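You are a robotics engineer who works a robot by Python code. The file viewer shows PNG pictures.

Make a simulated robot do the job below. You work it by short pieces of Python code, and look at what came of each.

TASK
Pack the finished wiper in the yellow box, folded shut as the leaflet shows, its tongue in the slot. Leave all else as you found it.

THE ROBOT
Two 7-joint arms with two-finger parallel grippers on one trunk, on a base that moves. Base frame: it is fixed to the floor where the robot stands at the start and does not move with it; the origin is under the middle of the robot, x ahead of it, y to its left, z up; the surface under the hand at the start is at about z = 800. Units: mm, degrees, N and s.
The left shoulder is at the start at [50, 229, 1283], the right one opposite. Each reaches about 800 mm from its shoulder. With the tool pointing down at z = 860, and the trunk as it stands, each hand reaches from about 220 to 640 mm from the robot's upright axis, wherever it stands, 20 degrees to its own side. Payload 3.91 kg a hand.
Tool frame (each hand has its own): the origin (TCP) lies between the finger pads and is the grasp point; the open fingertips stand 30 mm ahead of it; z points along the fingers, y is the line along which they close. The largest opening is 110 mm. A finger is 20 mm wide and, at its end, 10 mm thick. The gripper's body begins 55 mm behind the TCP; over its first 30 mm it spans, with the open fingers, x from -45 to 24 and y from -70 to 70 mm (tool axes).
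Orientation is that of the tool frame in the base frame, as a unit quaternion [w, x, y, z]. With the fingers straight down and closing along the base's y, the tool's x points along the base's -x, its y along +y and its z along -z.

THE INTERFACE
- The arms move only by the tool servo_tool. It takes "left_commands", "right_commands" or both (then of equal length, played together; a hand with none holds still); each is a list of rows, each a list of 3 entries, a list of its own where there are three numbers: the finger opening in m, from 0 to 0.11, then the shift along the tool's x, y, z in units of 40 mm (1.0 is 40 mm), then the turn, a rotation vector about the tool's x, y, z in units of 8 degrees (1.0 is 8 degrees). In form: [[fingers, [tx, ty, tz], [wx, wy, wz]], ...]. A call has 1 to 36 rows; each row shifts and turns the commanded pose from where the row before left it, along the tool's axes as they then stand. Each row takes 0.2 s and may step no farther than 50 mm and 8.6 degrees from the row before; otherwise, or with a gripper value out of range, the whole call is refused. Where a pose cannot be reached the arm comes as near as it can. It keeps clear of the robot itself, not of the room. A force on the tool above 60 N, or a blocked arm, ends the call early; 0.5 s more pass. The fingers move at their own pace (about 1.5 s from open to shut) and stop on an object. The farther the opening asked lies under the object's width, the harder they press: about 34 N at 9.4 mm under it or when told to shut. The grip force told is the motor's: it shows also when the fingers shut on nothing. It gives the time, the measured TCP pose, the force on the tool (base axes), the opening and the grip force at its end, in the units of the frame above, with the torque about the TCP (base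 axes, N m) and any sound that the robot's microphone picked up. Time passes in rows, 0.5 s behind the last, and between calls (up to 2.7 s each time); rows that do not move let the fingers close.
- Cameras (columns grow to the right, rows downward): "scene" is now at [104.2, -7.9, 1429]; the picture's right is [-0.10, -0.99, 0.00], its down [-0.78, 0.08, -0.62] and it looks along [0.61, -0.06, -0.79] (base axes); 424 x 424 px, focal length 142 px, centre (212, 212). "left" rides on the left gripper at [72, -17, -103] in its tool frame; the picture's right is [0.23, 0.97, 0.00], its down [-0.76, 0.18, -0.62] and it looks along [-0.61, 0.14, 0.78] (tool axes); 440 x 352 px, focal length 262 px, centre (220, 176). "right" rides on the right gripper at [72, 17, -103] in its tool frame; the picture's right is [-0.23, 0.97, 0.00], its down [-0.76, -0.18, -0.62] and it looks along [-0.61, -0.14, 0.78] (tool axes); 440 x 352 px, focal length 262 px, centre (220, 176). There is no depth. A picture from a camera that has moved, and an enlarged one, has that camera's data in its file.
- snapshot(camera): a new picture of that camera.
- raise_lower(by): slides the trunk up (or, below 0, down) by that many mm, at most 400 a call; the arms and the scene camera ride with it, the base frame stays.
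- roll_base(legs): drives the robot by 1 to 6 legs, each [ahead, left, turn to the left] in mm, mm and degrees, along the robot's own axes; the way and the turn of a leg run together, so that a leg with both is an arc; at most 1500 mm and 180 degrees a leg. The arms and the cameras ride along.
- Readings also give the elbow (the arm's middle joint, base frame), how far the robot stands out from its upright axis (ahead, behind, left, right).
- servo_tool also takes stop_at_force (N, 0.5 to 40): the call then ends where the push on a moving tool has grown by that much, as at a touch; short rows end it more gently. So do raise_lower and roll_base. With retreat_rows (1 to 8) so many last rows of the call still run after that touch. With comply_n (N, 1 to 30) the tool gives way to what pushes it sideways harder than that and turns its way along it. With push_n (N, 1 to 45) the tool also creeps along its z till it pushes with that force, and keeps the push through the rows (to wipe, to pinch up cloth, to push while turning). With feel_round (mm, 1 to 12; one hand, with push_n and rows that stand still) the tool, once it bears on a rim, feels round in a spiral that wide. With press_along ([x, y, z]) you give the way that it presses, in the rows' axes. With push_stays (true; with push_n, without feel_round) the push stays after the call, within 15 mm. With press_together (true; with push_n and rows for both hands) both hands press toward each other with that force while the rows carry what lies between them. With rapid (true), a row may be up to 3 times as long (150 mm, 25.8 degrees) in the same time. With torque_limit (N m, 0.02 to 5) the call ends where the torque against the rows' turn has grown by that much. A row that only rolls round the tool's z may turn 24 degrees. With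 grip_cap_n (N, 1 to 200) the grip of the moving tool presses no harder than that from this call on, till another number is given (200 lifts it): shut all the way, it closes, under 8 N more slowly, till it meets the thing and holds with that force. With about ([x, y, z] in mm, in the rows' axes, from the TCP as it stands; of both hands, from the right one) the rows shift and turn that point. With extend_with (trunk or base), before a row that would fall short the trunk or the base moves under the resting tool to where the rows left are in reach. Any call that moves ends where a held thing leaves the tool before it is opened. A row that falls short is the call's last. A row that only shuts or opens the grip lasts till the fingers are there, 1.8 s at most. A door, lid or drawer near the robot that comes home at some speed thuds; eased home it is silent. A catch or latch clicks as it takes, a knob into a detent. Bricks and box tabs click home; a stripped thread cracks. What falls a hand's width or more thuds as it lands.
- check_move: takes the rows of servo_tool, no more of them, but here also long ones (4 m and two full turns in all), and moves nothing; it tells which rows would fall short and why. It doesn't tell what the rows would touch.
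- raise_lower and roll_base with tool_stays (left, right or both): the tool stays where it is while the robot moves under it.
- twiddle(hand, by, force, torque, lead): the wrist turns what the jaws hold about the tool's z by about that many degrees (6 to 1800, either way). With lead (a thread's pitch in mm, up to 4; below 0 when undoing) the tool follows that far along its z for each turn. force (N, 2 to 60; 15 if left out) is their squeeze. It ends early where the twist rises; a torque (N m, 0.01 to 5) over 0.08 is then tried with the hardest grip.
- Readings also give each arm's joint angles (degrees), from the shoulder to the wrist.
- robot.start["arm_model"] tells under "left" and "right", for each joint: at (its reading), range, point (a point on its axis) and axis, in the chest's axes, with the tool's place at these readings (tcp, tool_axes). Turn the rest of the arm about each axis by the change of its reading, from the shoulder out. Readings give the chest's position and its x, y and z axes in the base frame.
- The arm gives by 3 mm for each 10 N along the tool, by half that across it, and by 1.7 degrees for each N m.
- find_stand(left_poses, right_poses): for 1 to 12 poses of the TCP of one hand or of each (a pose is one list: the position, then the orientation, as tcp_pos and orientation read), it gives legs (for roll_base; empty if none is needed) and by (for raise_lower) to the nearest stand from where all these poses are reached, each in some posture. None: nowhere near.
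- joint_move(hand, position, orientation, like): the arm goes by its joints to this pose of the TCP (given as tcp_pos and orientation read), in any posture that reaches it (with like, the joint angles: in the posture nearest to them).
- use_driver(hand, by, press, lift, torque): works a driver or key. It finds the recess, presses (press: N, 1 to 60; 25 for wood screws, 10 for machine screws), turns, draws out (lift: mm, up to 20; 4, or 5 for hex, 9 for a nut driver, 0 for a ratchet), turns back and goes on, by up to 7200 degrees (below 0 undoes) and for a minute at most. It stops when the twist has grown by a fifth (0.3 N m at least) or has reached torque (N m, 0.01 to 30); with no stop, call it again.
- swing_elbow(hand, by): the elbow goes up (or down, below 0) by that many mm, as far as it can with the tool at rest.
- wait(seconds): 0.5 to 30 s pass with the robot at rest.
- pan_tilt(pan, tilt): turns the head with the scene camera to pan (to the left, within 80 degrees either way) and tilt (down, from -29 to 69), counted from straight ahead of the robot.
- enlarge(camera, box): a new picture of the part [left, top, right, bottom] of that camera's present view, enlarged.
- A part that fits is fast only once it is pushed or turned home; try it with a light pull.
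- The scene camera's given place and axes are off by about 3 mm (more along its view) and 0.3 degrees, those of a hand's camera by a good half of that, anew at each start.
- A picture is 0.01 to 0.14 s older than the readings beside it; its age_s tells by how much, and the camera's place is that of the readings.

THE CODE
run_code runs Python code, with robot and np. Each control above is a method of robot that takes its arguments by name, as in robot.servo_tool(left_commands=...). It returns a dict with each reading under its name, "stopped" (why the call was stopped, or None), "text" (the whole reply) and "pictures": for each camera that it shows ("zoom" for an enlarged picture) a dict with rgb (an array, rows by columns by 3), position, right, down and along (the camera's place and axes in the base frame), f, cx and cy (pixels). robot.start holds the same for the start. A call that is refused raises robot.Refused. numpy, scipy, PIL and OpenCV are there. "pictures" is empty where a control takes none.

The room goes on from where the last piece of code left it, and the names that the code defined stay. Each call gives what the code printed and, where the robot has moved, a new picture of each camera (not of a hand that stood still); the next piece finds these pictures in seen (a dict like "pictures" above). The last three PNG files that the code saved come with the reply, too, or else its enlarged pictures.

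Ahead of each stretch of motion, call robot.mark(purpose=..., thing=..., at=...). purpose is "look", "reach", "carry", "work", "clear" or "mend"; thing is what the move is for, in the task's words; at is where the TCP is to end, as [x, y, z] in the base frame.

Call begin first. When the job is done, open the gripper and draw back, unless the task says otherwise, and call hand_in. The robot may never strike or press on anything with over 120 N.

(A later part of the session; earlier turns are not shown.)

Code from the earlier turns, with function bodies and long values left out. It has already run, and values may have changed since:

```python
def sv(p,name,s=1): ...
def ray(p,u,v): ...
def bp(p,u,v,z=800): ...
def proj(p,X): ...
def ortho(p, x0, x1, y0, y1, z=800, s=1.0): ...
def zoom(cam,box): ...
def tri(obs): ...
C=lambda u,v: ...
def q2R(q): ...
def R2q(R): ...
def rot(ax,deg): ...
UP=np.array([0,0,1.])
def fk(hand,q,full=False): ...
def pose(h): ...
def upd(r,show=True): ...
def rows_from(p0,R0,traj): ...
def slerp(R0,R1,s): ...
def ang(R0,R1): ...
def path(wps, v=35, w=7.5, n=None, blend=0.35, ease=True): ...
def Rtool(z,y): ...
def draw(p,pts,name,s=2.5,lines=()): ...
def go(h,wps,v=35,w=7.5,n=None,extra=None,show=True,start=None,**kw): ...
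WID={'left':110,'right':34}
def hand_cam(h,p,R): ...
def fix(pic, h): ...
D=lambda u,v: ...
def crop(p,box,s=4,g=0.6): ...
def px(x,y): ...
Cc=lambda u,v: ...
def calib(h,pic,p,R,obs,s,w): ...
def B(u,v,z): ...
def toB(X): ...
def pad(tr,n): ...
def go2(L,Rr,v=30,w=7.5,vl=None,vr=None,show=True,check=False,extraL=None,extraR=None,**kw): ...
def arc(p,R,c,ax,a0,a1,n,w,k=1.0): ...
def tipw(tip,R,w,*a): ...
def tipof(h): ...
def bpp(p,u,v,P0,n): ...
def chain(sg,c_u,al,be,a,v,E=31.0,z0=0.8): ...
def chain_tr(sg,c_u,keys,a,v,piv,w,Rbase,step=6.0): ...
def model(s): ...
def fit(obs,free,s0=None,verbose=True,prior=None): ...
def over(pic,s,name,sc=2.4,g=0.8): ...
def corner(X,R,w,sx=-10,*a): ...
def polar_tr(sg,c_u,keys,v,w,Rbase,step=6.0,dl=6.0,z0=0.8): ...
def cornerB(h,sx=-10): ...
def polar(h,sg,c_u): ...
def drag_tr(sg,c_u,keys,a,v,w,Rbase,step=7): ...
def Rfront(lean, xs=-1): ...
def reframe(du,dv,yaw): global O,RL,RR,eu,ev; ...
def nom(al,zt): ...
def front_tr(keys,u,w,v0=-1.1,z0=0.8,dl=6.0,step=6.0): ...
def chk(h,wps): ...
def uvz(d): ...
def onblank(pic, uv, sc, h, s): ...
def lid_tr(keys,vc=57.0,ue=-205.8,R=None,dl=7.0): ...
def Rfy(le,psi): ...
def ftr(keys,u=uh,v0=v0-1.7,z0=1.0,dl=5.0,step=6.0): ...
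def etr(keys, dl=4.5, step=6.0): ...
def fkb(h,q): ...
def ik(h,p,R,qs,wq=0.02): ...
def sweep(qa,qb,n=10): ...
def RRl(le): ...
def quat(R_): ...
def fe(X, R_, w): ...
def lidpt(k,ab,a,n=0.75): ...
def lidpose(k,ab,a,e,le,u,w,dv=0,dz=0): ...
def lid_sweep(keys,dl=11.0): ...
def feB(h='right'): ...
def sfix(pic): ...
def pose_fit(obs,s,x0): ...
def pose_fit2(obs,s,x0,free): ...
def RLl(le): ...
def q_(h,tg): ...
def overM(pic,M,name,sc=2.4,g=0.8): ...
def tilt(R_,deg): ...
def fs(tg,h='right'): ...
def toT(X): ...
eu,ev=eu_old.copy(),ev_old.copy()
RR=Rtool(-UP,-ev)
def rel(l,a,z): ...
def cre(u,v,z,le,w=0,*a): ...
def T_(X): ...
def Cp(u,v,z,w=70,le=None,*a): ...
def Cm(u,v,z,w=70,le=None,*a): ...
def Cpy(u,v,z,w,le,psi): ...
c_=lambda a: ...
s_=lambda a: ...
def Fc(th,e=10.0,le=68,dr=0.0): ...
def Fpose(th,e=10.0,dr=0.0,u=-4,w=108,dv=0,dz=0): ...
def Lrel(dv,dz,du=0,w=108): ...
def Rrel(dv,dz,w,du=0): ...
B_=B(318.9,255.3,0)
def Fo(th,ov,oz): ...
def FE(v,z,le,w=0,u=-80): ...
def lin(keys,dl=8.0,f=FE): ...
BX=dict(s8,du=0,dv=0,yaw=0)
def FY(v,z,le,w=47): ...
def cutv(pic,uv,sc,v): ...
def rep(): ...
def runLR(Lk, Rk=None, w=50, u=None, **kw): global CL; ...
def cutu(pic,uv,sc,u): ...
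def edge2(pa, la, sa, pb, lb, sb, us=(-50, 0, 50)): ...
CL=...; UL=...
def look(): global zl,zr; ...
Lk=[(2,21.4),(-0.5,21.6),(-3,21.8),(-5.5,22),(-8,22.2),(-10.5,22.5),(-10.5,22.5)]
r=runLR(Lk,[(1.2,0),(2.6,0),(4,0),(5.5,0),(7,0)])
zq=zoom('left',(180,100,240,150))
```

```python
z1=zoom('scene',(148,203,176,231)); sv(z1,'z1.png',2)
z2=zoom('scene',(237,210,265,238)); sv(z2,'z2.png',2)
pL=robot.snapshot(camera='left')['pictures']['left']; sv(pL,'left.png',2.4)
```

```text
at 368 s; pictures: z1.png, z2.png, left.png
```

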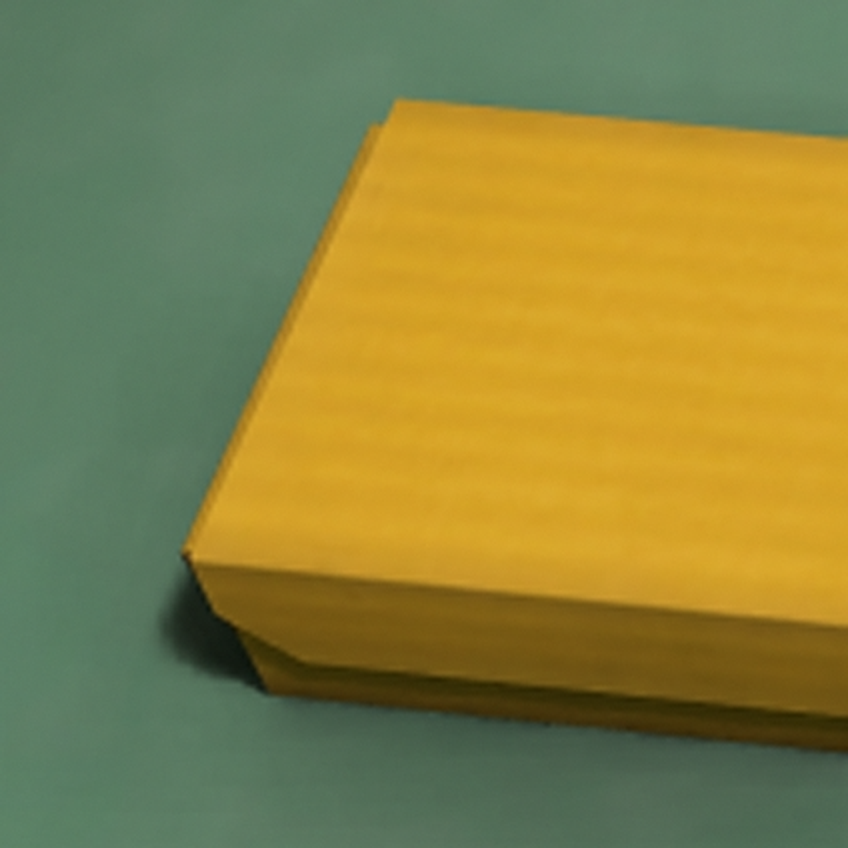

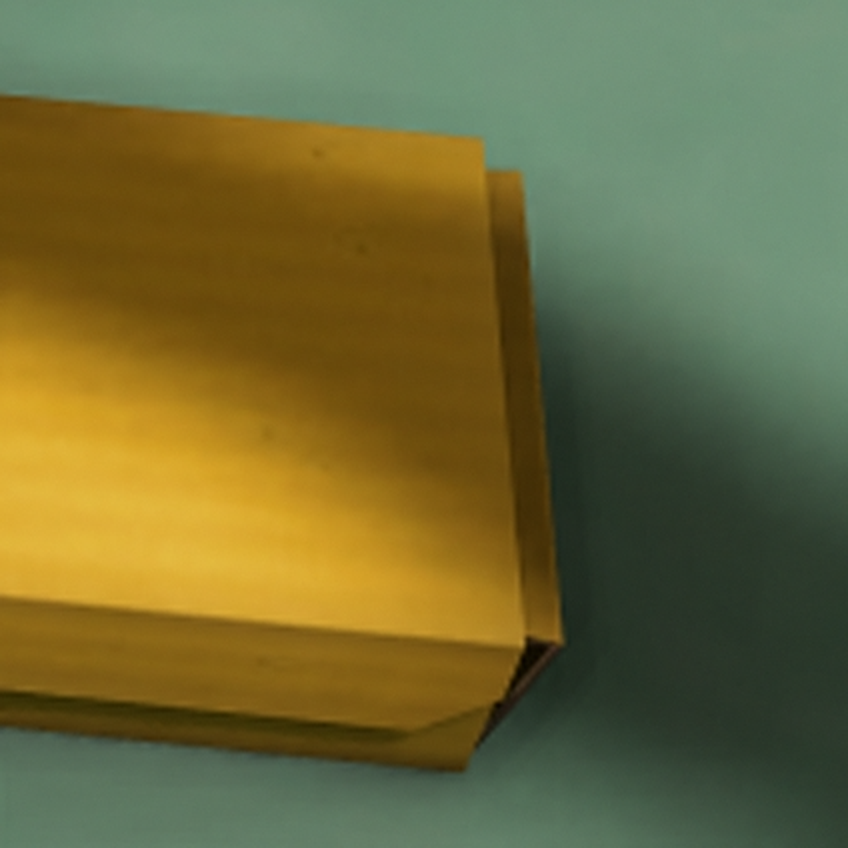

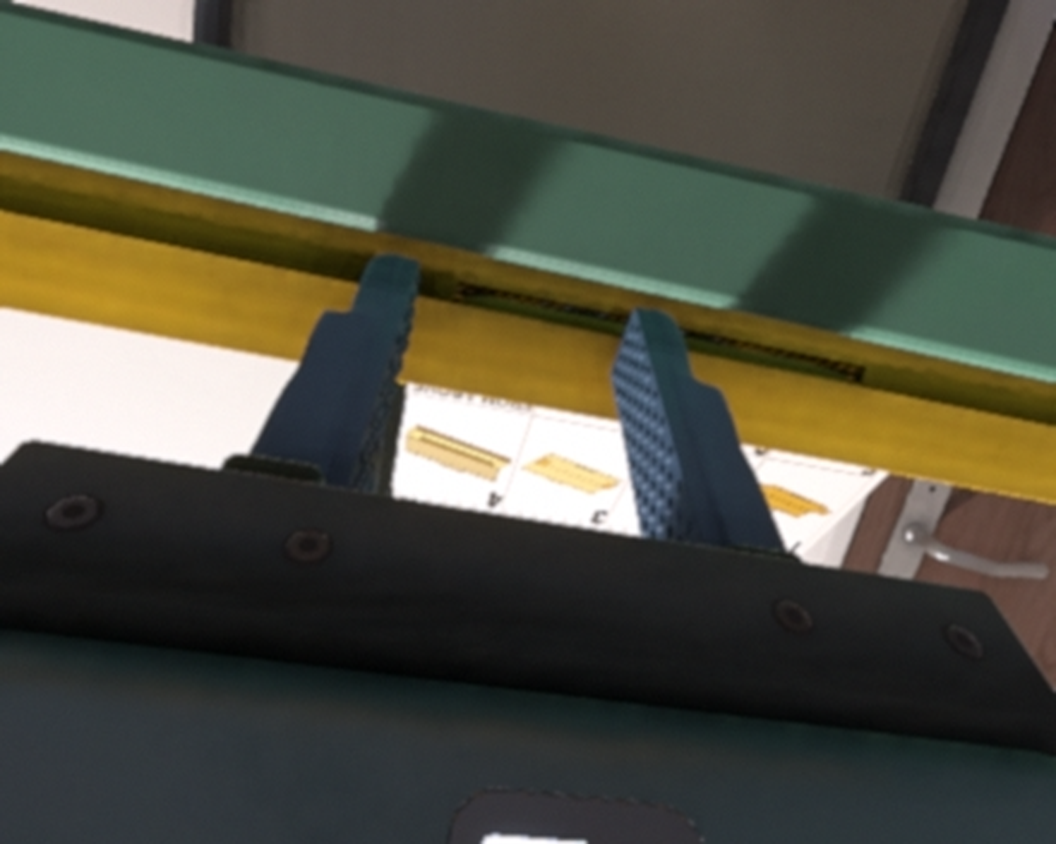

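```python
obs=[(sfix(z1),2,{'KL':(396,99),'LL':(192,561),'P0L':(217,614),'P1L':(303,661),'BfL':(268,690),'EfL':(184,552),'EbL':(372,125)}),
     (sfix(z2),2,{'KR':(485,140),'LR':(526,646),'P0R':(503,699),'P1R':(411,732),'BfR':(466,768),'EfR':(564,642),'EbR':(523,172)})]
s9=fit(obs,['du','dv','yaw','k','l','p','eL','eR'],dict(BX,k=90,l=90,p=88,t=85,f=88,eL=82,eR=75,dL=95,dR=95))
pl,Rl=pose('left'); pr,Rr=pose('right')
def Lt(u,v,z,le,w=50): return tipw(B(u,v,z),Rfront(le),w)
Lw=[Cm(-36,-24,30,50),Lt(10,-34,62,62),Lt(150,-15,72,42),Lt(248,34,62,18),Lt(257,40,40,12),Lt(257,40,21,12)]
def Rt(u,v,z): return tipw(B(u,v,z),RR,47)
Rw=[(pr+UP*14,Rr,47,0.35),(pr+UP*34-5*eu,Rr,47,0.6),Rt(-160,43,66),Rt(-228,40,60),Rt(-235,40,42),Rt(-235,40,20)]
go2(Lw,Rw,v=26,check=True)
```

```text
{'du': 1.2, 'dv': -2.1, 'yaw': 0.6, 'k': 89.1, 'l': 90.7, 'p': 85.4, 'eL': 81.5, 'eR': 77.4} res mm [-0.3  0.7  0.  -0.6  0.1 -0.1  0.7  0.5  1.7 -1.1 -0.1  0.8  0.1  0.7
 -0.2  0.5 -0.3 -0.5 -0.1 -0.3 -0.3  0.  -0.8 -1.3 -0.3  1.  -0.1  0.8]
17 every row is in reach
at 368 s; pictures: scene
```

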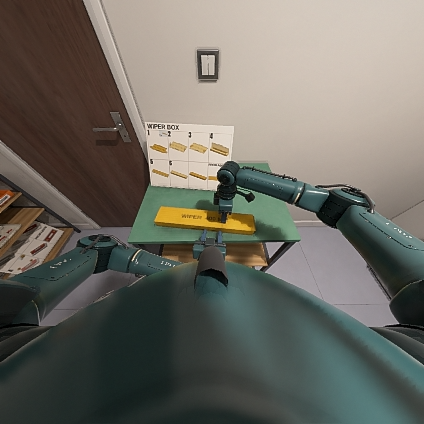

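```python
cR=FY(13.3,24.5,-4)
print(toB(cR[0]),toB(pr))
def Rt(u,v,z): return tipw(B(u+1,v-4,z),rot(UP,-0.6)@RR,47)
def Lt(u,v,z,le,w=50): return tipw(B(u+1,v,z),Rfy(le,-0.6),w)
Rw=[(pr+UP*1,Rr,47,0.22),(pr+UP*20-3*eu,Rr,47,0.5),Rt(-160,43,64),Rt(-226,40,58),Rt(-236,40,42),Rt(-236,40,22)]
Lw=[Cm(-36,-24,30,50),Lt(10,-34,62,62),Lt(150,-15,72,42),Lt(248,34,62,18),Lt(258,40,42,12),Lt(258,40,22,12)]
wl_=[CL]+Lw; wr_=[cR]+Rw
n=max(len(path(wl_,v=24)),len(path(wr_,v=24)))
TL=path(wl_,v=24,n=n); TR=path(wr_,v=24,n=n)
for a_,b_ in zip(TL,TR): print(toB(a_[0]+30*a_[1][:,2]),toB(b_[0]+30*b_[1][:,2]))
a=dict(left_commands=rows_from(CL[0],CL[1],TL),right_commands=rows_from(cR[0],cR[1],TR))
t=robot.check_move(**a)['text']; print(t[:200])
```

```text
[-81.1  48.8  52.1] [-79.5  52.3  67.3]
[-37.8 -19.   16.5] [-81.1  47.   23.1]
[-28.7 -26.   26.3] [-80.8  47.6  25.5]
[-13.  -30.8  40.9] [-80.4  48.7  29.3]
[  5.1 -32.4  54.5] [-79.9  49.8  33.4]
[ 25.7 -31.6  62.1] [-80.   50.7  38.9]
[ 48.7 -28.6  64.5] [-80.8  51.1  46.2]
[ 72.1 -25.4  66.1] [-86.5  50.4  53.4]
[ 95.4 -22.2  67.8] [-98.5  48.6  58.1]
[118.8 -19.1  69.5] [-116.3   45.8   60.3]
[141.8 -15.2  70.7] [-135.1   42.8   61.9]
[163.5  -8.1  70.2] [-154.1   40.3   62.8]
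[184.1   1.8  68.1] [-173.    38.5   62.5]
[204.5  12.1  66. ] [-192.1   37.5   61. ]
[224.9  22.2  64. ] [-210.5   36.7   58.1]
[243.3  31.5  58.5] [-224.9   36.2   50. ]
[255.   37.7  44.1] [-232.8   36.    37.2]
[258.8  39.9  28.6] [-235.    36.    26.5]
[259.  40.  22.] [-235.   36.   22.]
every row is in reach
at 368 s; pictures: scene
```

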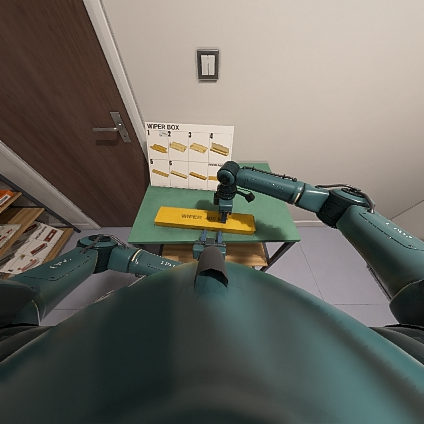

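```python
robot.mark(purpose='reach',thing='end walls of the yellow box',at=[float(x) for x in TR[-1][0]])
r=upd(robot.servo_tool(**a)); CL=TL[-1]; CR=TR[-1]
print(toB(tipof('left')),toB(tipof('right')))
z1=zoom('scene',(140,185,275,245)); sv(z1,'z1.png',2.4)
pR=robot.snapshot(camera='right')['pictures']['right']; over(fix(pR,'right'),s9,'o1.png')
pL=robot.snapshot(camera='left')['pictures']['left']; over(fix(pL,'left'),s9,'o2.png')
```

```text
t 372.8 stopped: None
  left [1097.9, 192.5, 849.9] F [0.3, -1.2, 0.1] M [0.0, -0.03, 0.03] w 49.4 g 0.0 q [73.9, 56.4, -96.0, 97.9, 70.2, -62.9, 39.8]
  right [603.7, 203.0, 852.7] F [-0.3, -0.2, -0.8] M [-0.02, -0.01, 0.03] w 47.1 g 0.1 q [61.6, 46.3, -79.4, 103.1, 69.1, -84.4, -27.3]
  | left joints allow a turn about the tool's z of: [210.0, -130.0]
  | right joints allow a turn about the tool's z of: [220.0, -150.0]
[258.3  40.9  20.5] [-235.9   34.8   22.7]
at 373 s; pictures: scene, right, left, z1.png, o1.png, o2.png
```

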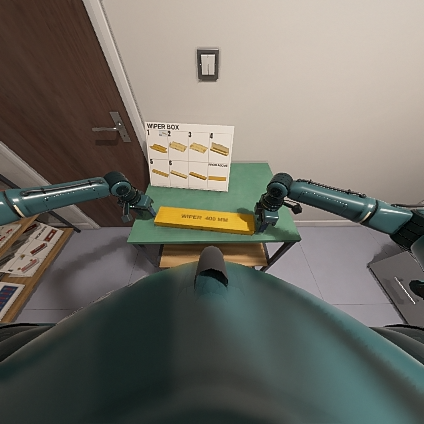

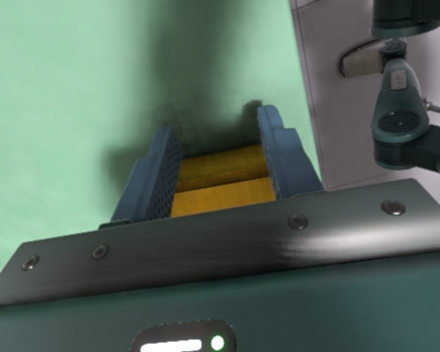

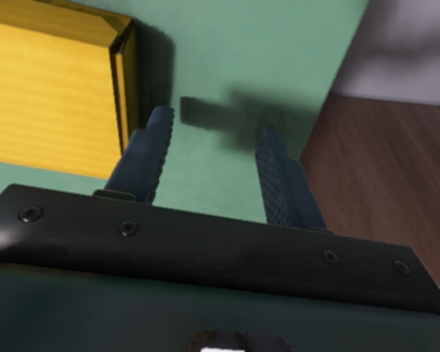

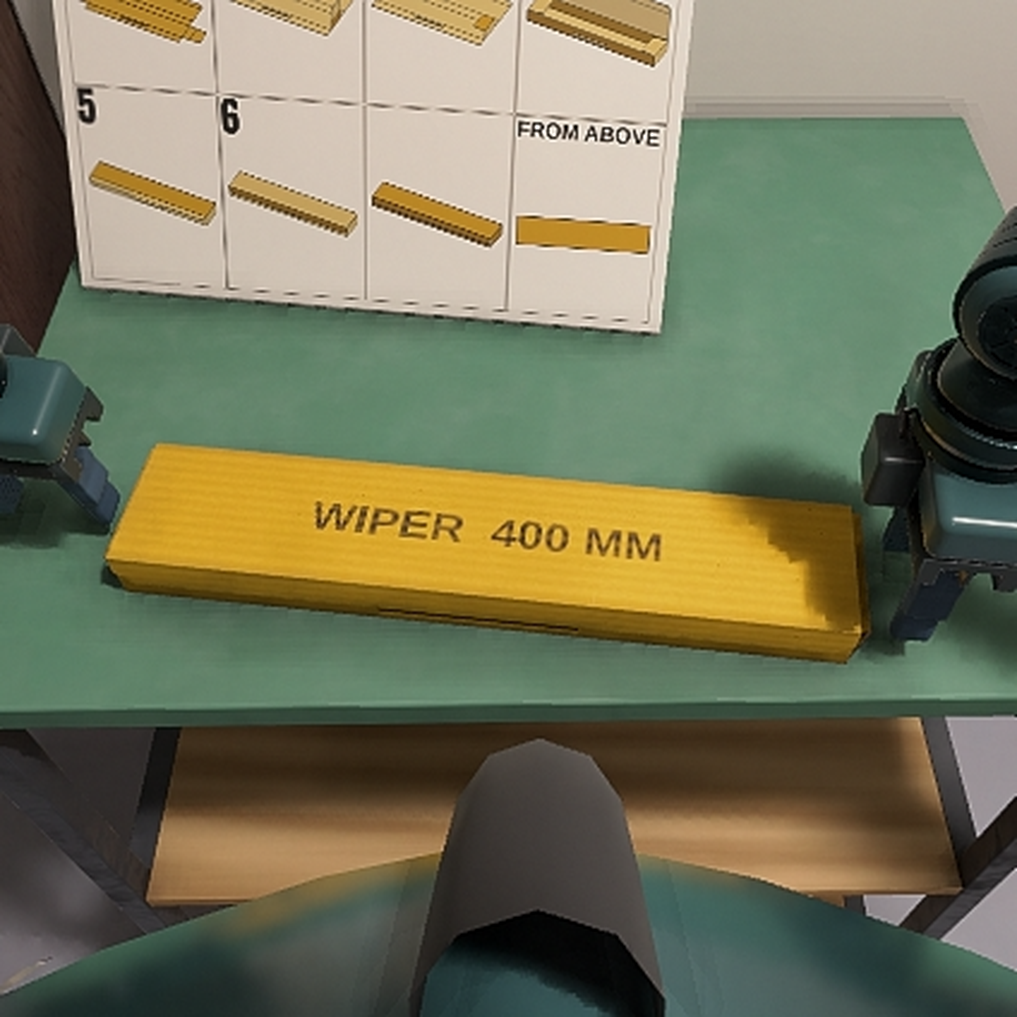

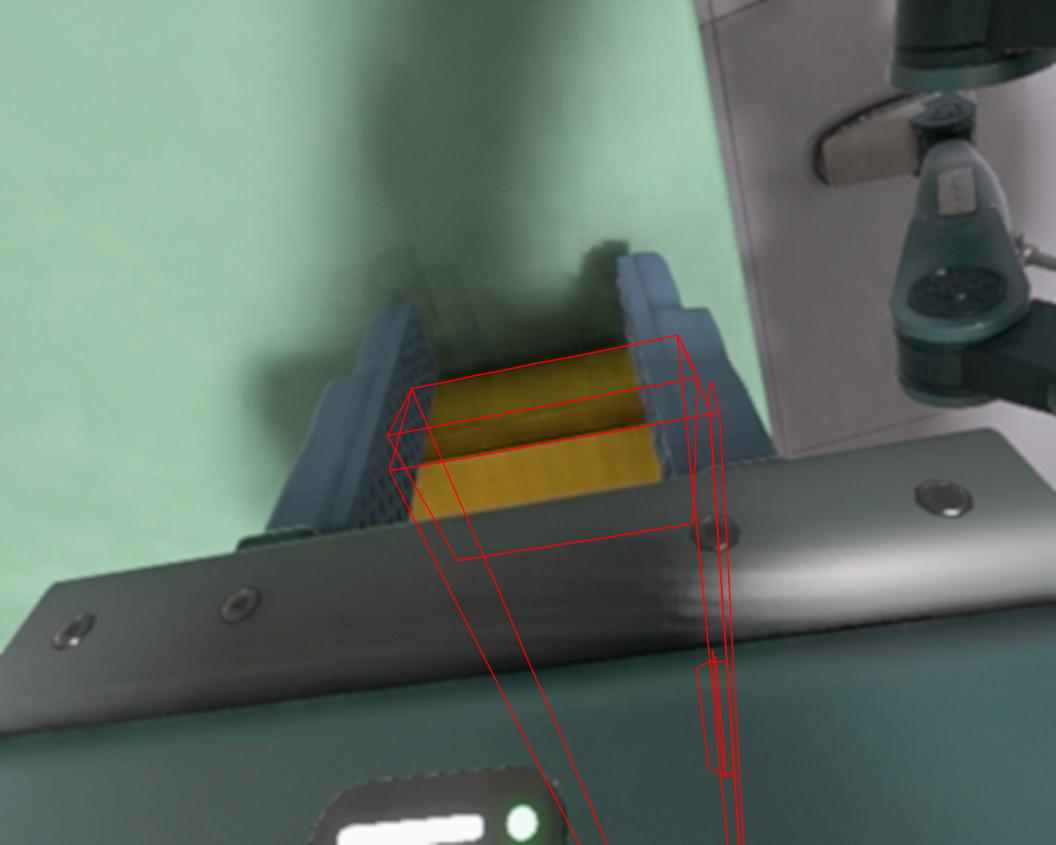

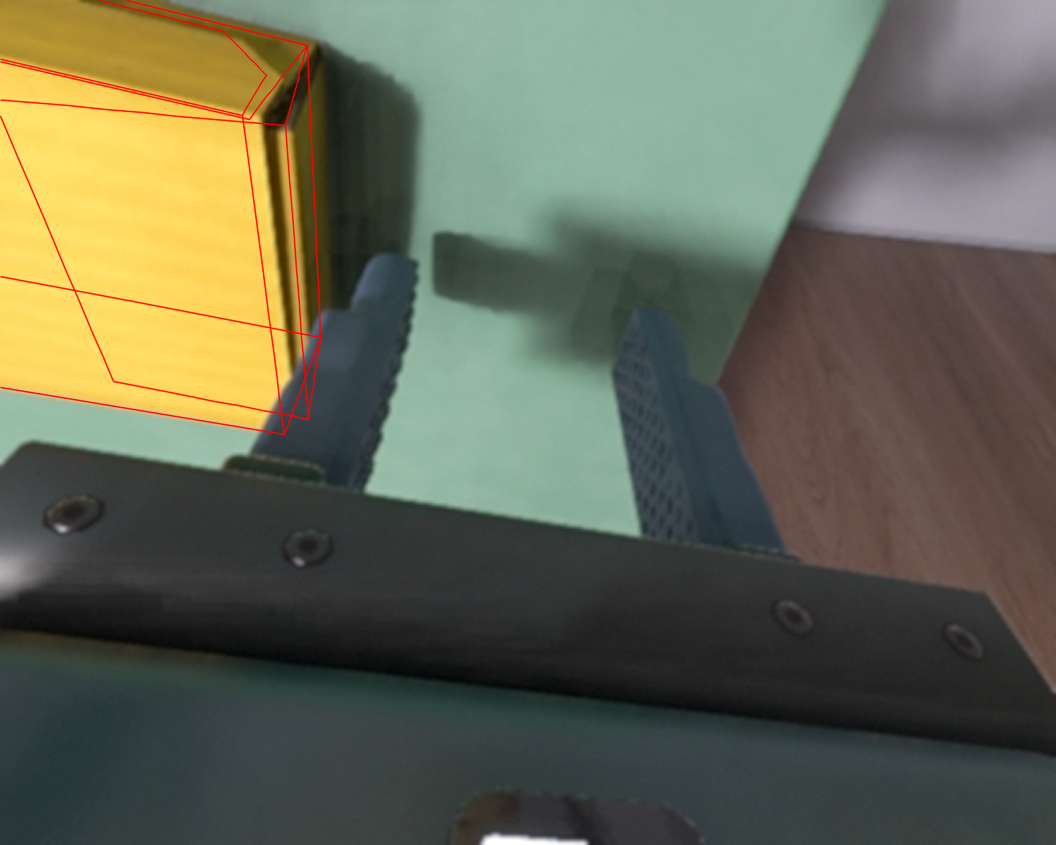

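```python
pl,Rl=pose('left'); pr,Rr=pose('right')
dl_=[2.5,5.5,8,10,12,13.7,15,15.8,15.8,15.8]; dr_=[4,8.5,12,15,17.8,20,21.6,22.4,22.4,22.4]
TL=[(pl-d*eu,Rl,50) for d in dl_]; TR=[(pr+d*eu,Rr,47) for d in dr_]
robot.mark(purpose='work',thing='end walls of the yellow box: press them flush',at=[float(x) for x in TR[-1][0]])
r=upd(robot.servo_tool(left_commands=rows_from(pl,Rl,TL),right_commands=rows_from(pr,Rr,TR))); CL=TL[-1]; CR=TR[-1]
print(toB(tipof('left')),toB(tipof('right')),uvz(np.array(r['left_ft_force'])),uvz(np.array(r['right_ft_force'])))
z1=zoom('scene',(146,200,174,228)); sv(z1,'z1.png',2)
z2=zoom('scene',(239,210,267,238)); sv(z2,'z2.png',2)
```

```text
t 375.1 stopped: None
  left [1083.4, 192.3, 850.1] F [3.4, 1.0, 2.1] M [0.05, 0.02, 0.0] w 49.3 g 0.0 q [73.8, 54.9, -95.8, 98.7, 69.0, -63.9, 42.4]
  right [625.6, 203.7, 853.6] F [-4.9, -0.6, 0.1] M [-0.02, 0.09, 0.08] w 47.1 g 0.0 q [62.6, 42.8, -80.8, 101.8, 68.8, -85.0, -24.9]
  | left joints allow a turn about the tool's z of: [220.0, -130.0]
  | right joints allow a turn about the tool's z of: [220.0, -150.0]
[243.9  41.4  20.7] [-214.1   33.5   23.6] [ 3.38 -1.07  2.1 ] [-4.89  0.7   0.1 ]
at 375 s; pictures: scene, right, left, z1.png, z2.png
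```

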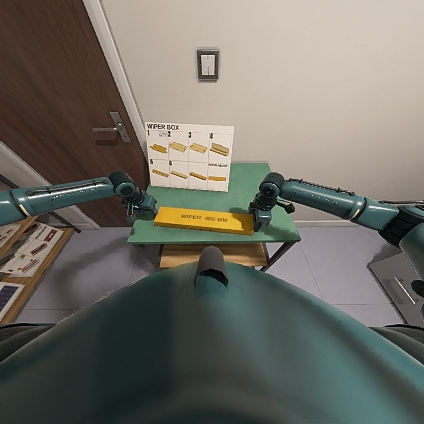

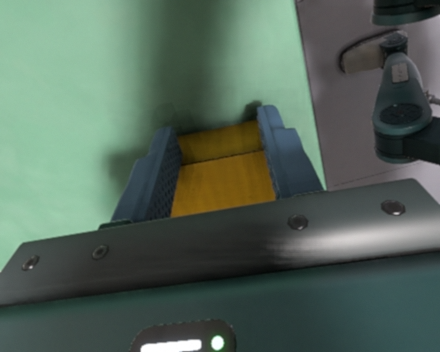

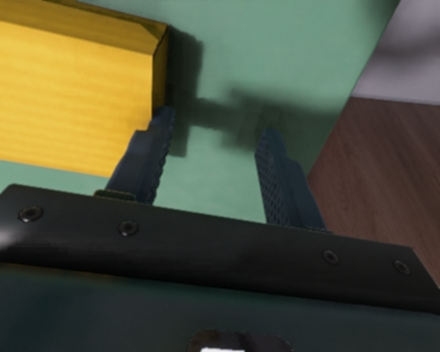

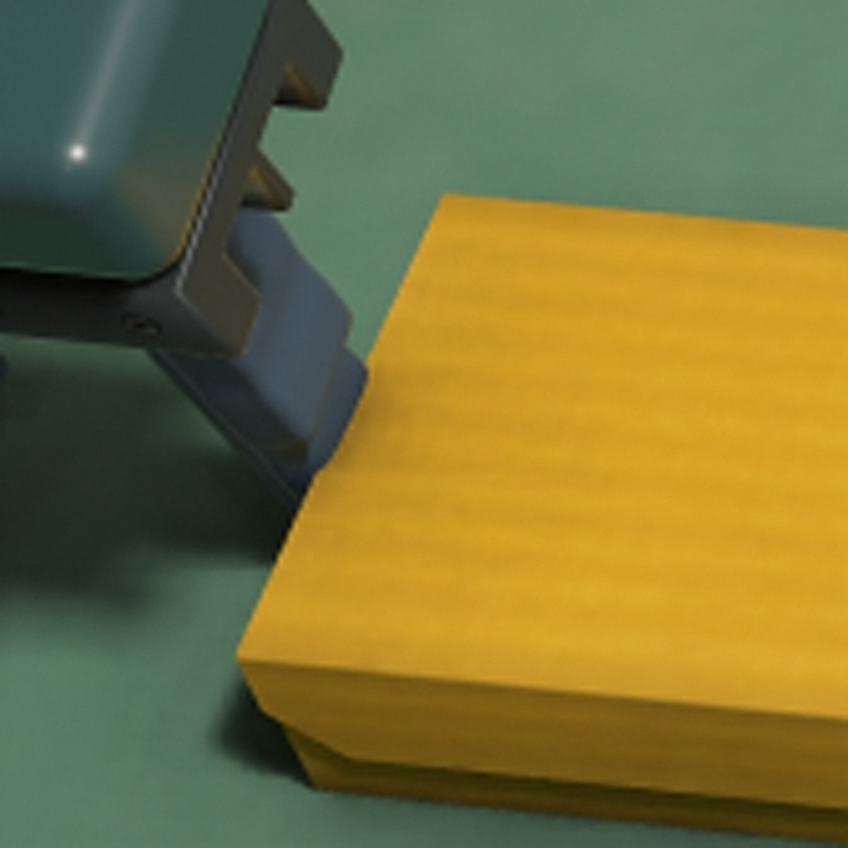

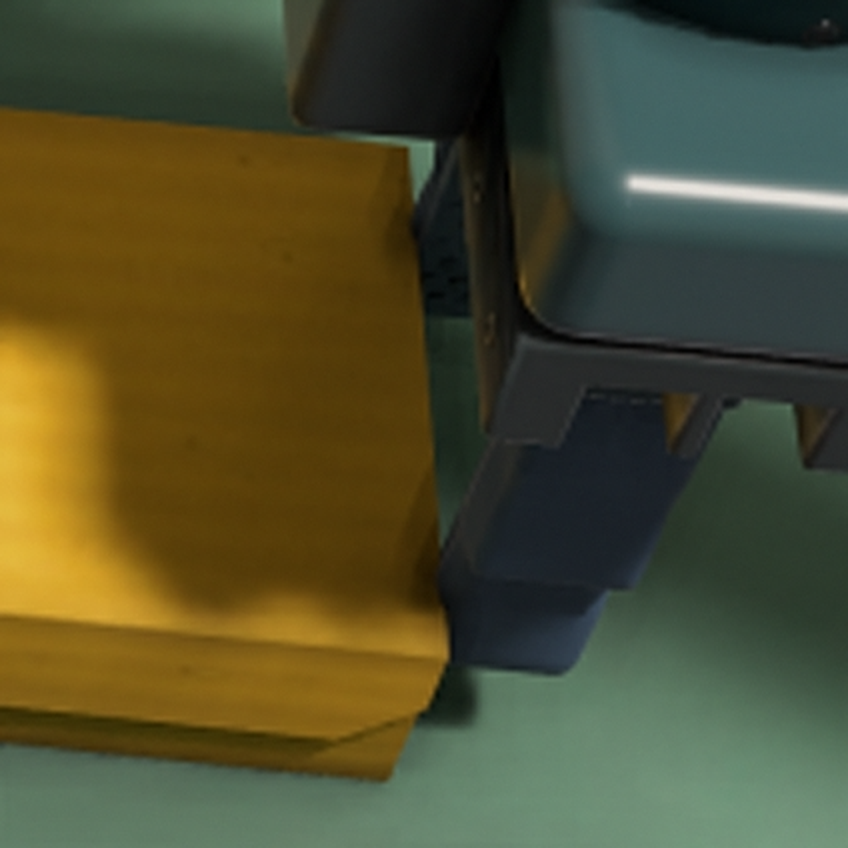

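```python
pl,Rl=pose('left'); pr,Rr=pose('right')
st=[(2,0),(5,0),(10,1),(16,5),(21,13),(24,22),(25,28)]
TL=[(CL[0]+a_*eu+b_*UP,CL[1],50) for a_,b_ in st]; TR=[(CR[0]-a_*eu+b_*UP,CR[1],47+4*i) for i,(a_,b_) in enumerate(st)]
TR=[(p,R,47 if i<3 else 47+8*(i-2)) for i,(p,R,w) in enumerate(TR)]
robot.mark(purpose='clear',thing='yellow box',at=[float(x) for x in TR[-1][0]])
r=upd(robot.servo_tool(left_commands=rows_from(CL[0],CL[1],TL),right_commands=rows_from(CR[0],CR[1],TR))); CL=TL[-1]; CR=TR[-1]; WID.update(left=50,right=CR[2])
```

```text
t 376.9 stopped: None
  left [1108.0, 193.5, 879.0] F [-0.9, 0.2, -0.1] M [0.01, 0.0, -0.02] w 49.5 g 0.0 q [76.0, 59.0, -93.8, 100.0, 72.5, -66.3, 37.9]
  right [602.0, 204.6, 880.8] F [0.5, -0.3, 0.9] M [0.0, -0.01, -0.01] w 78.9 g 0.0 q [64.2, 47.7, -78.5, 105.7, 71.4, -86.8, -26.3]
  | left joints allow a turn about the tool's z of: [210.0, -130.0]
  | right joints allow a turn about the tool's z of: [210.0, -150.0]
at 377 s; pictures: scene, right, left
```

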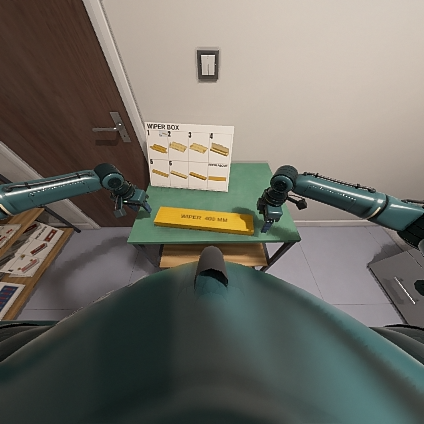

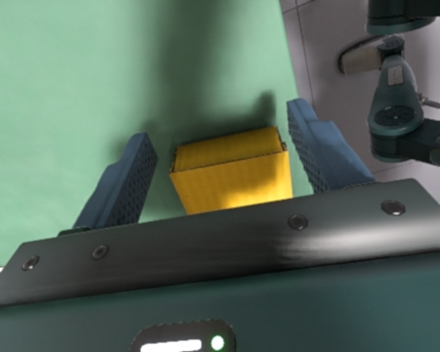

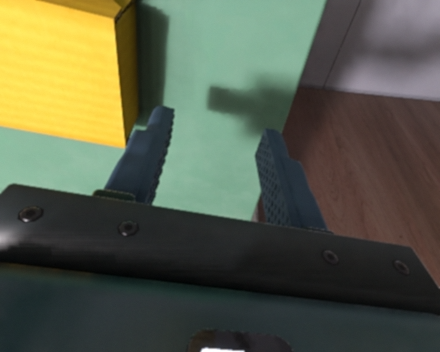

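```python
z1=zoom('scene',(146,200,174,228)); sv(z1,'z1.png',2)
z2=zoom('scene',(239,210,267,238)); sv(z2,'z2.png',2)
z3=zoom('scene',(180,205,226,241)); sv(z3,'z3.png',2)
```

```text
at 377 s; pictures: z1.png, z2.png, z3.png
```

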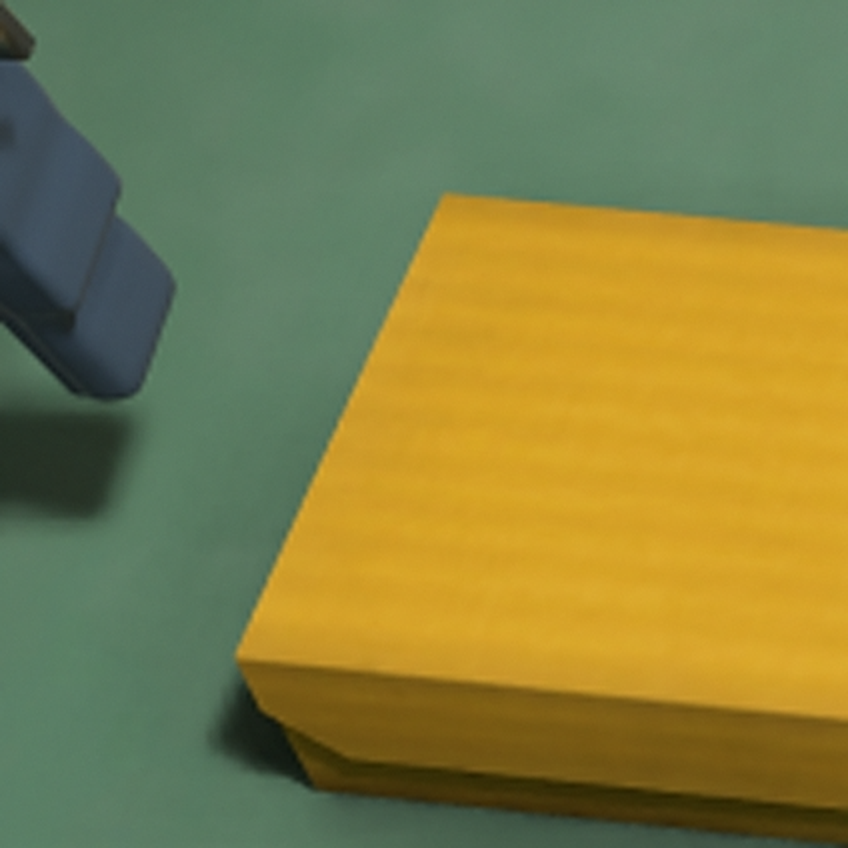

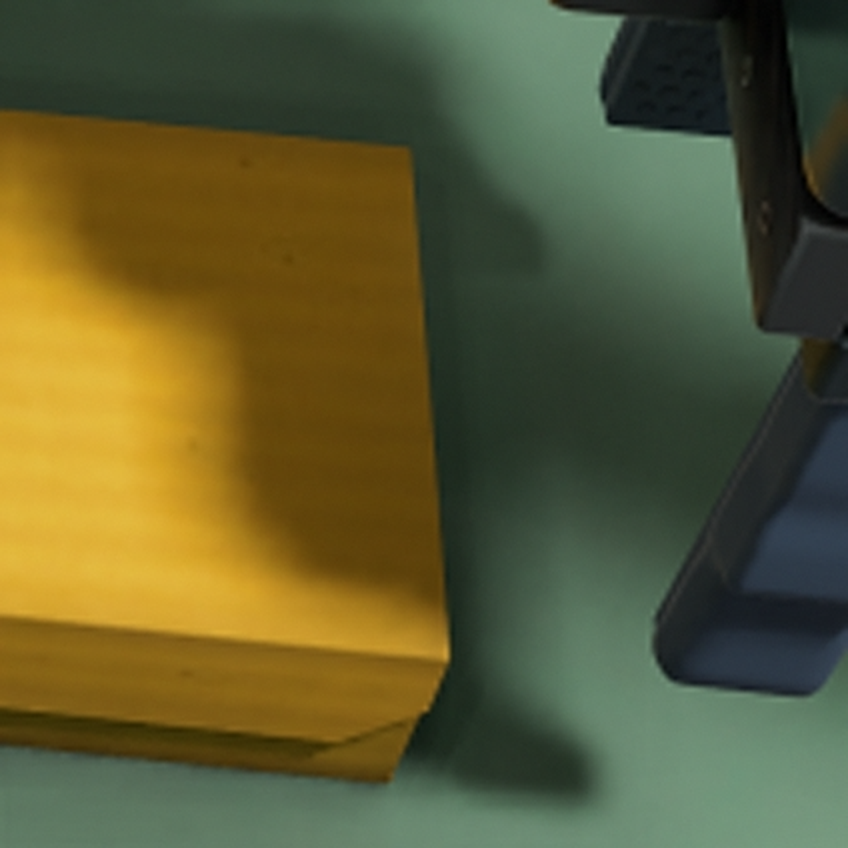

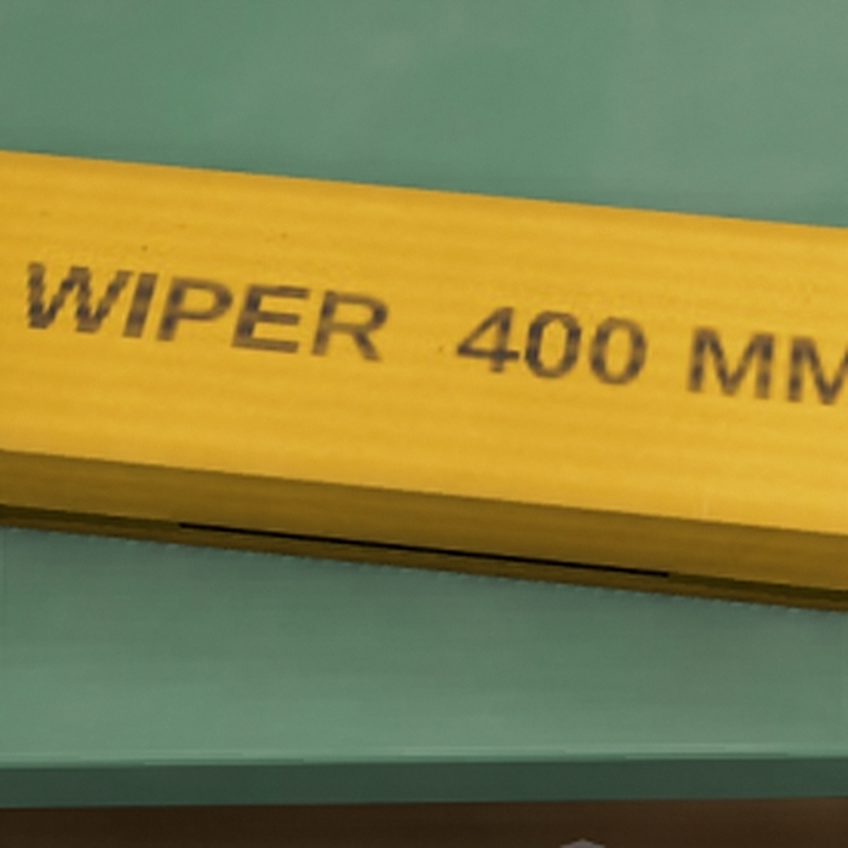

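```python
pl,Rl=pose('left'); pr,Rr=pose('right')
Lw=[(pl+UP*120-ev*50+eu*10,Rl,80)]; Rw=[(pr+UP*120-ev*40-eu*15,Rr,80)]
go2(Lw,Rw,v=30,check=True)
robot.mark(purpose='clear',thing='yellow box',at=[float(x) for x in Rw[-1][0]])
r=go2(Lw,Rw,v=30)
```

```text
7 every row is in reach
t 379.1 stopped: None
  left [1118.7, 241.6, 1000.3] F [0.3, 0.1, -0.2] M [0.0, -0.01, 0.03] w 79.7 g 0.1 q [89.6, 70.5, -89.4, 115.2, 82.6, -80.7, 38.3]
  right [588.6, 243.3, 1001.3] F [0.0, 0.0, -0.4] M [-0.01, -0.01, 0.0] w 78.9 g 0.0 q [75.3, 54.4, -71.2, 119.2, 85.8, -99.8, -20.0]
  | left joints allow a turn about the tool's z of: [210.0, -130.0]
  | right joints allow a turn about the tool's z of: [190.0, -150.0]
at 379 s; pictures: scene, right, left
```

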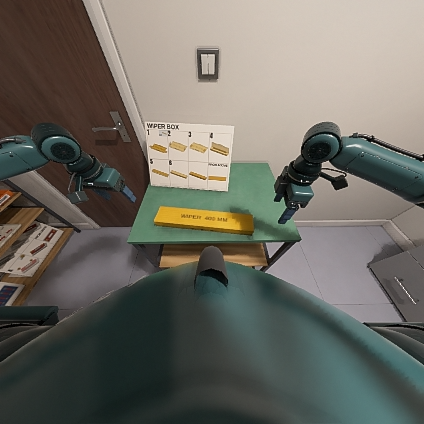

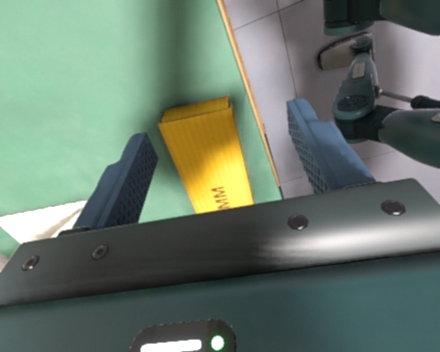

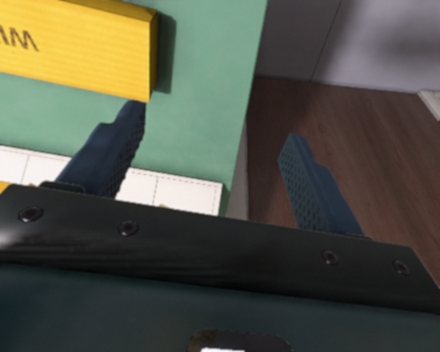

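```python
z1=zoom('scene',(120,110,305,280)); sv(z1,'z1.png',2.4)
z2=zoom('scene',(148,195,262,245)); sv(z2,'z2.png',2.4)
print('leaflet corners now (px in z1):',[np.round(proj(sfix(z1),X)*2.4) for X in(B_,)])
```

```text
leaflet corners now (px in z1): [array([169., 457.])]
at 379 s; pictures: z1.png, z2.png
```

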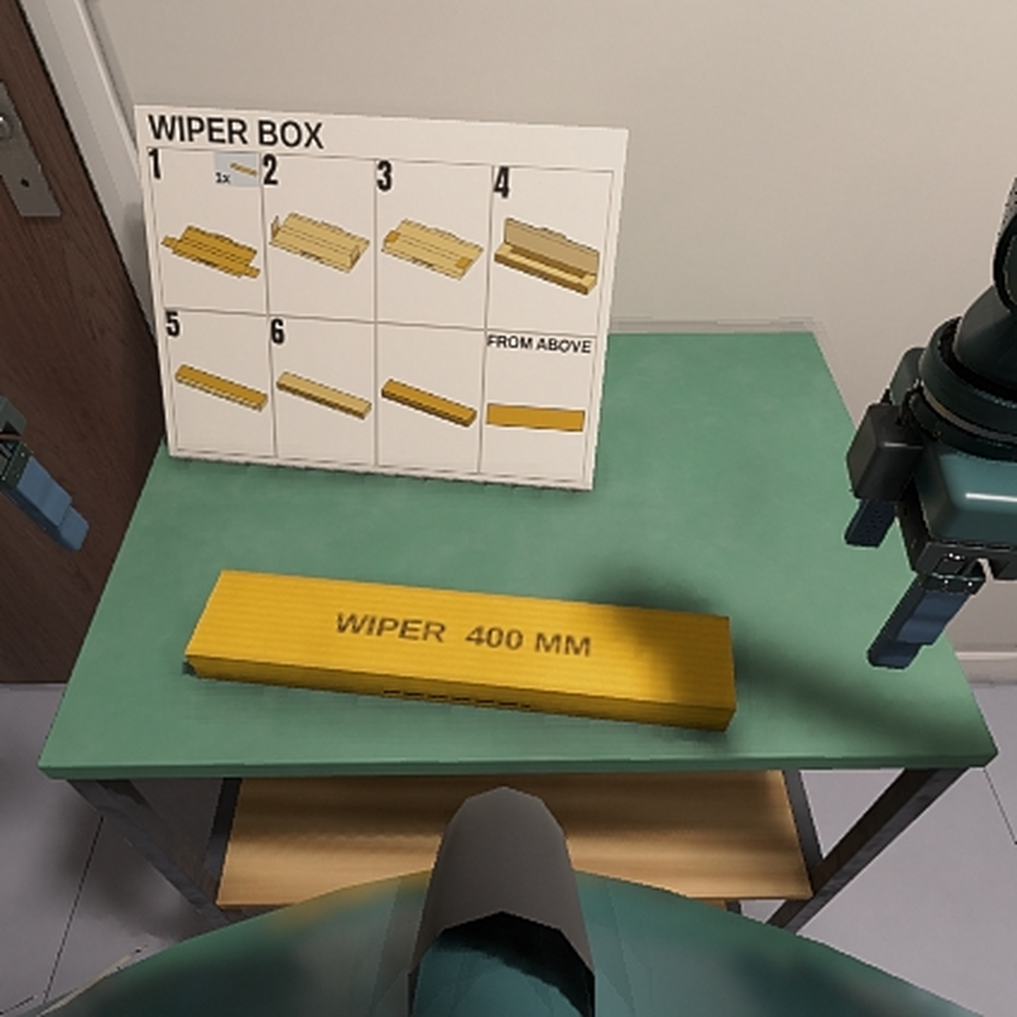

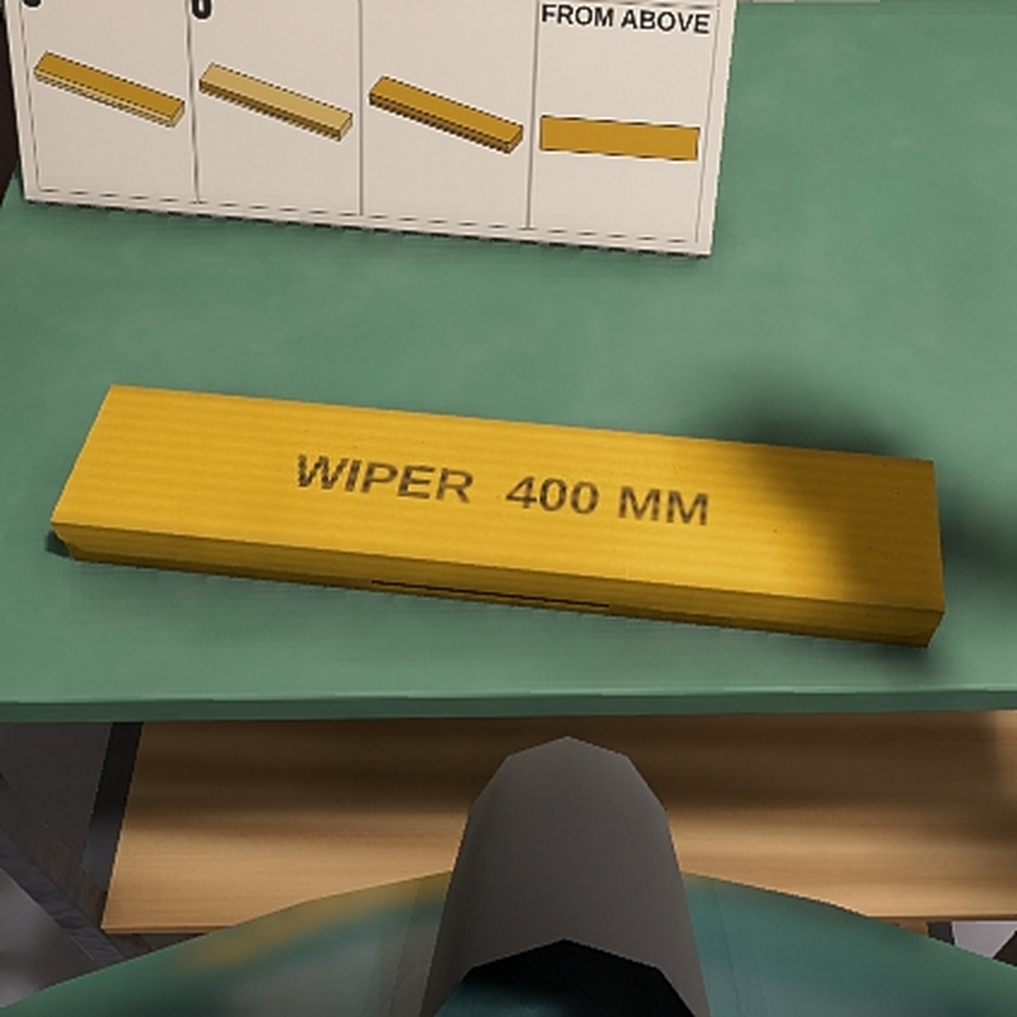

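Request:
hand_in()

```text
Handed in.
```

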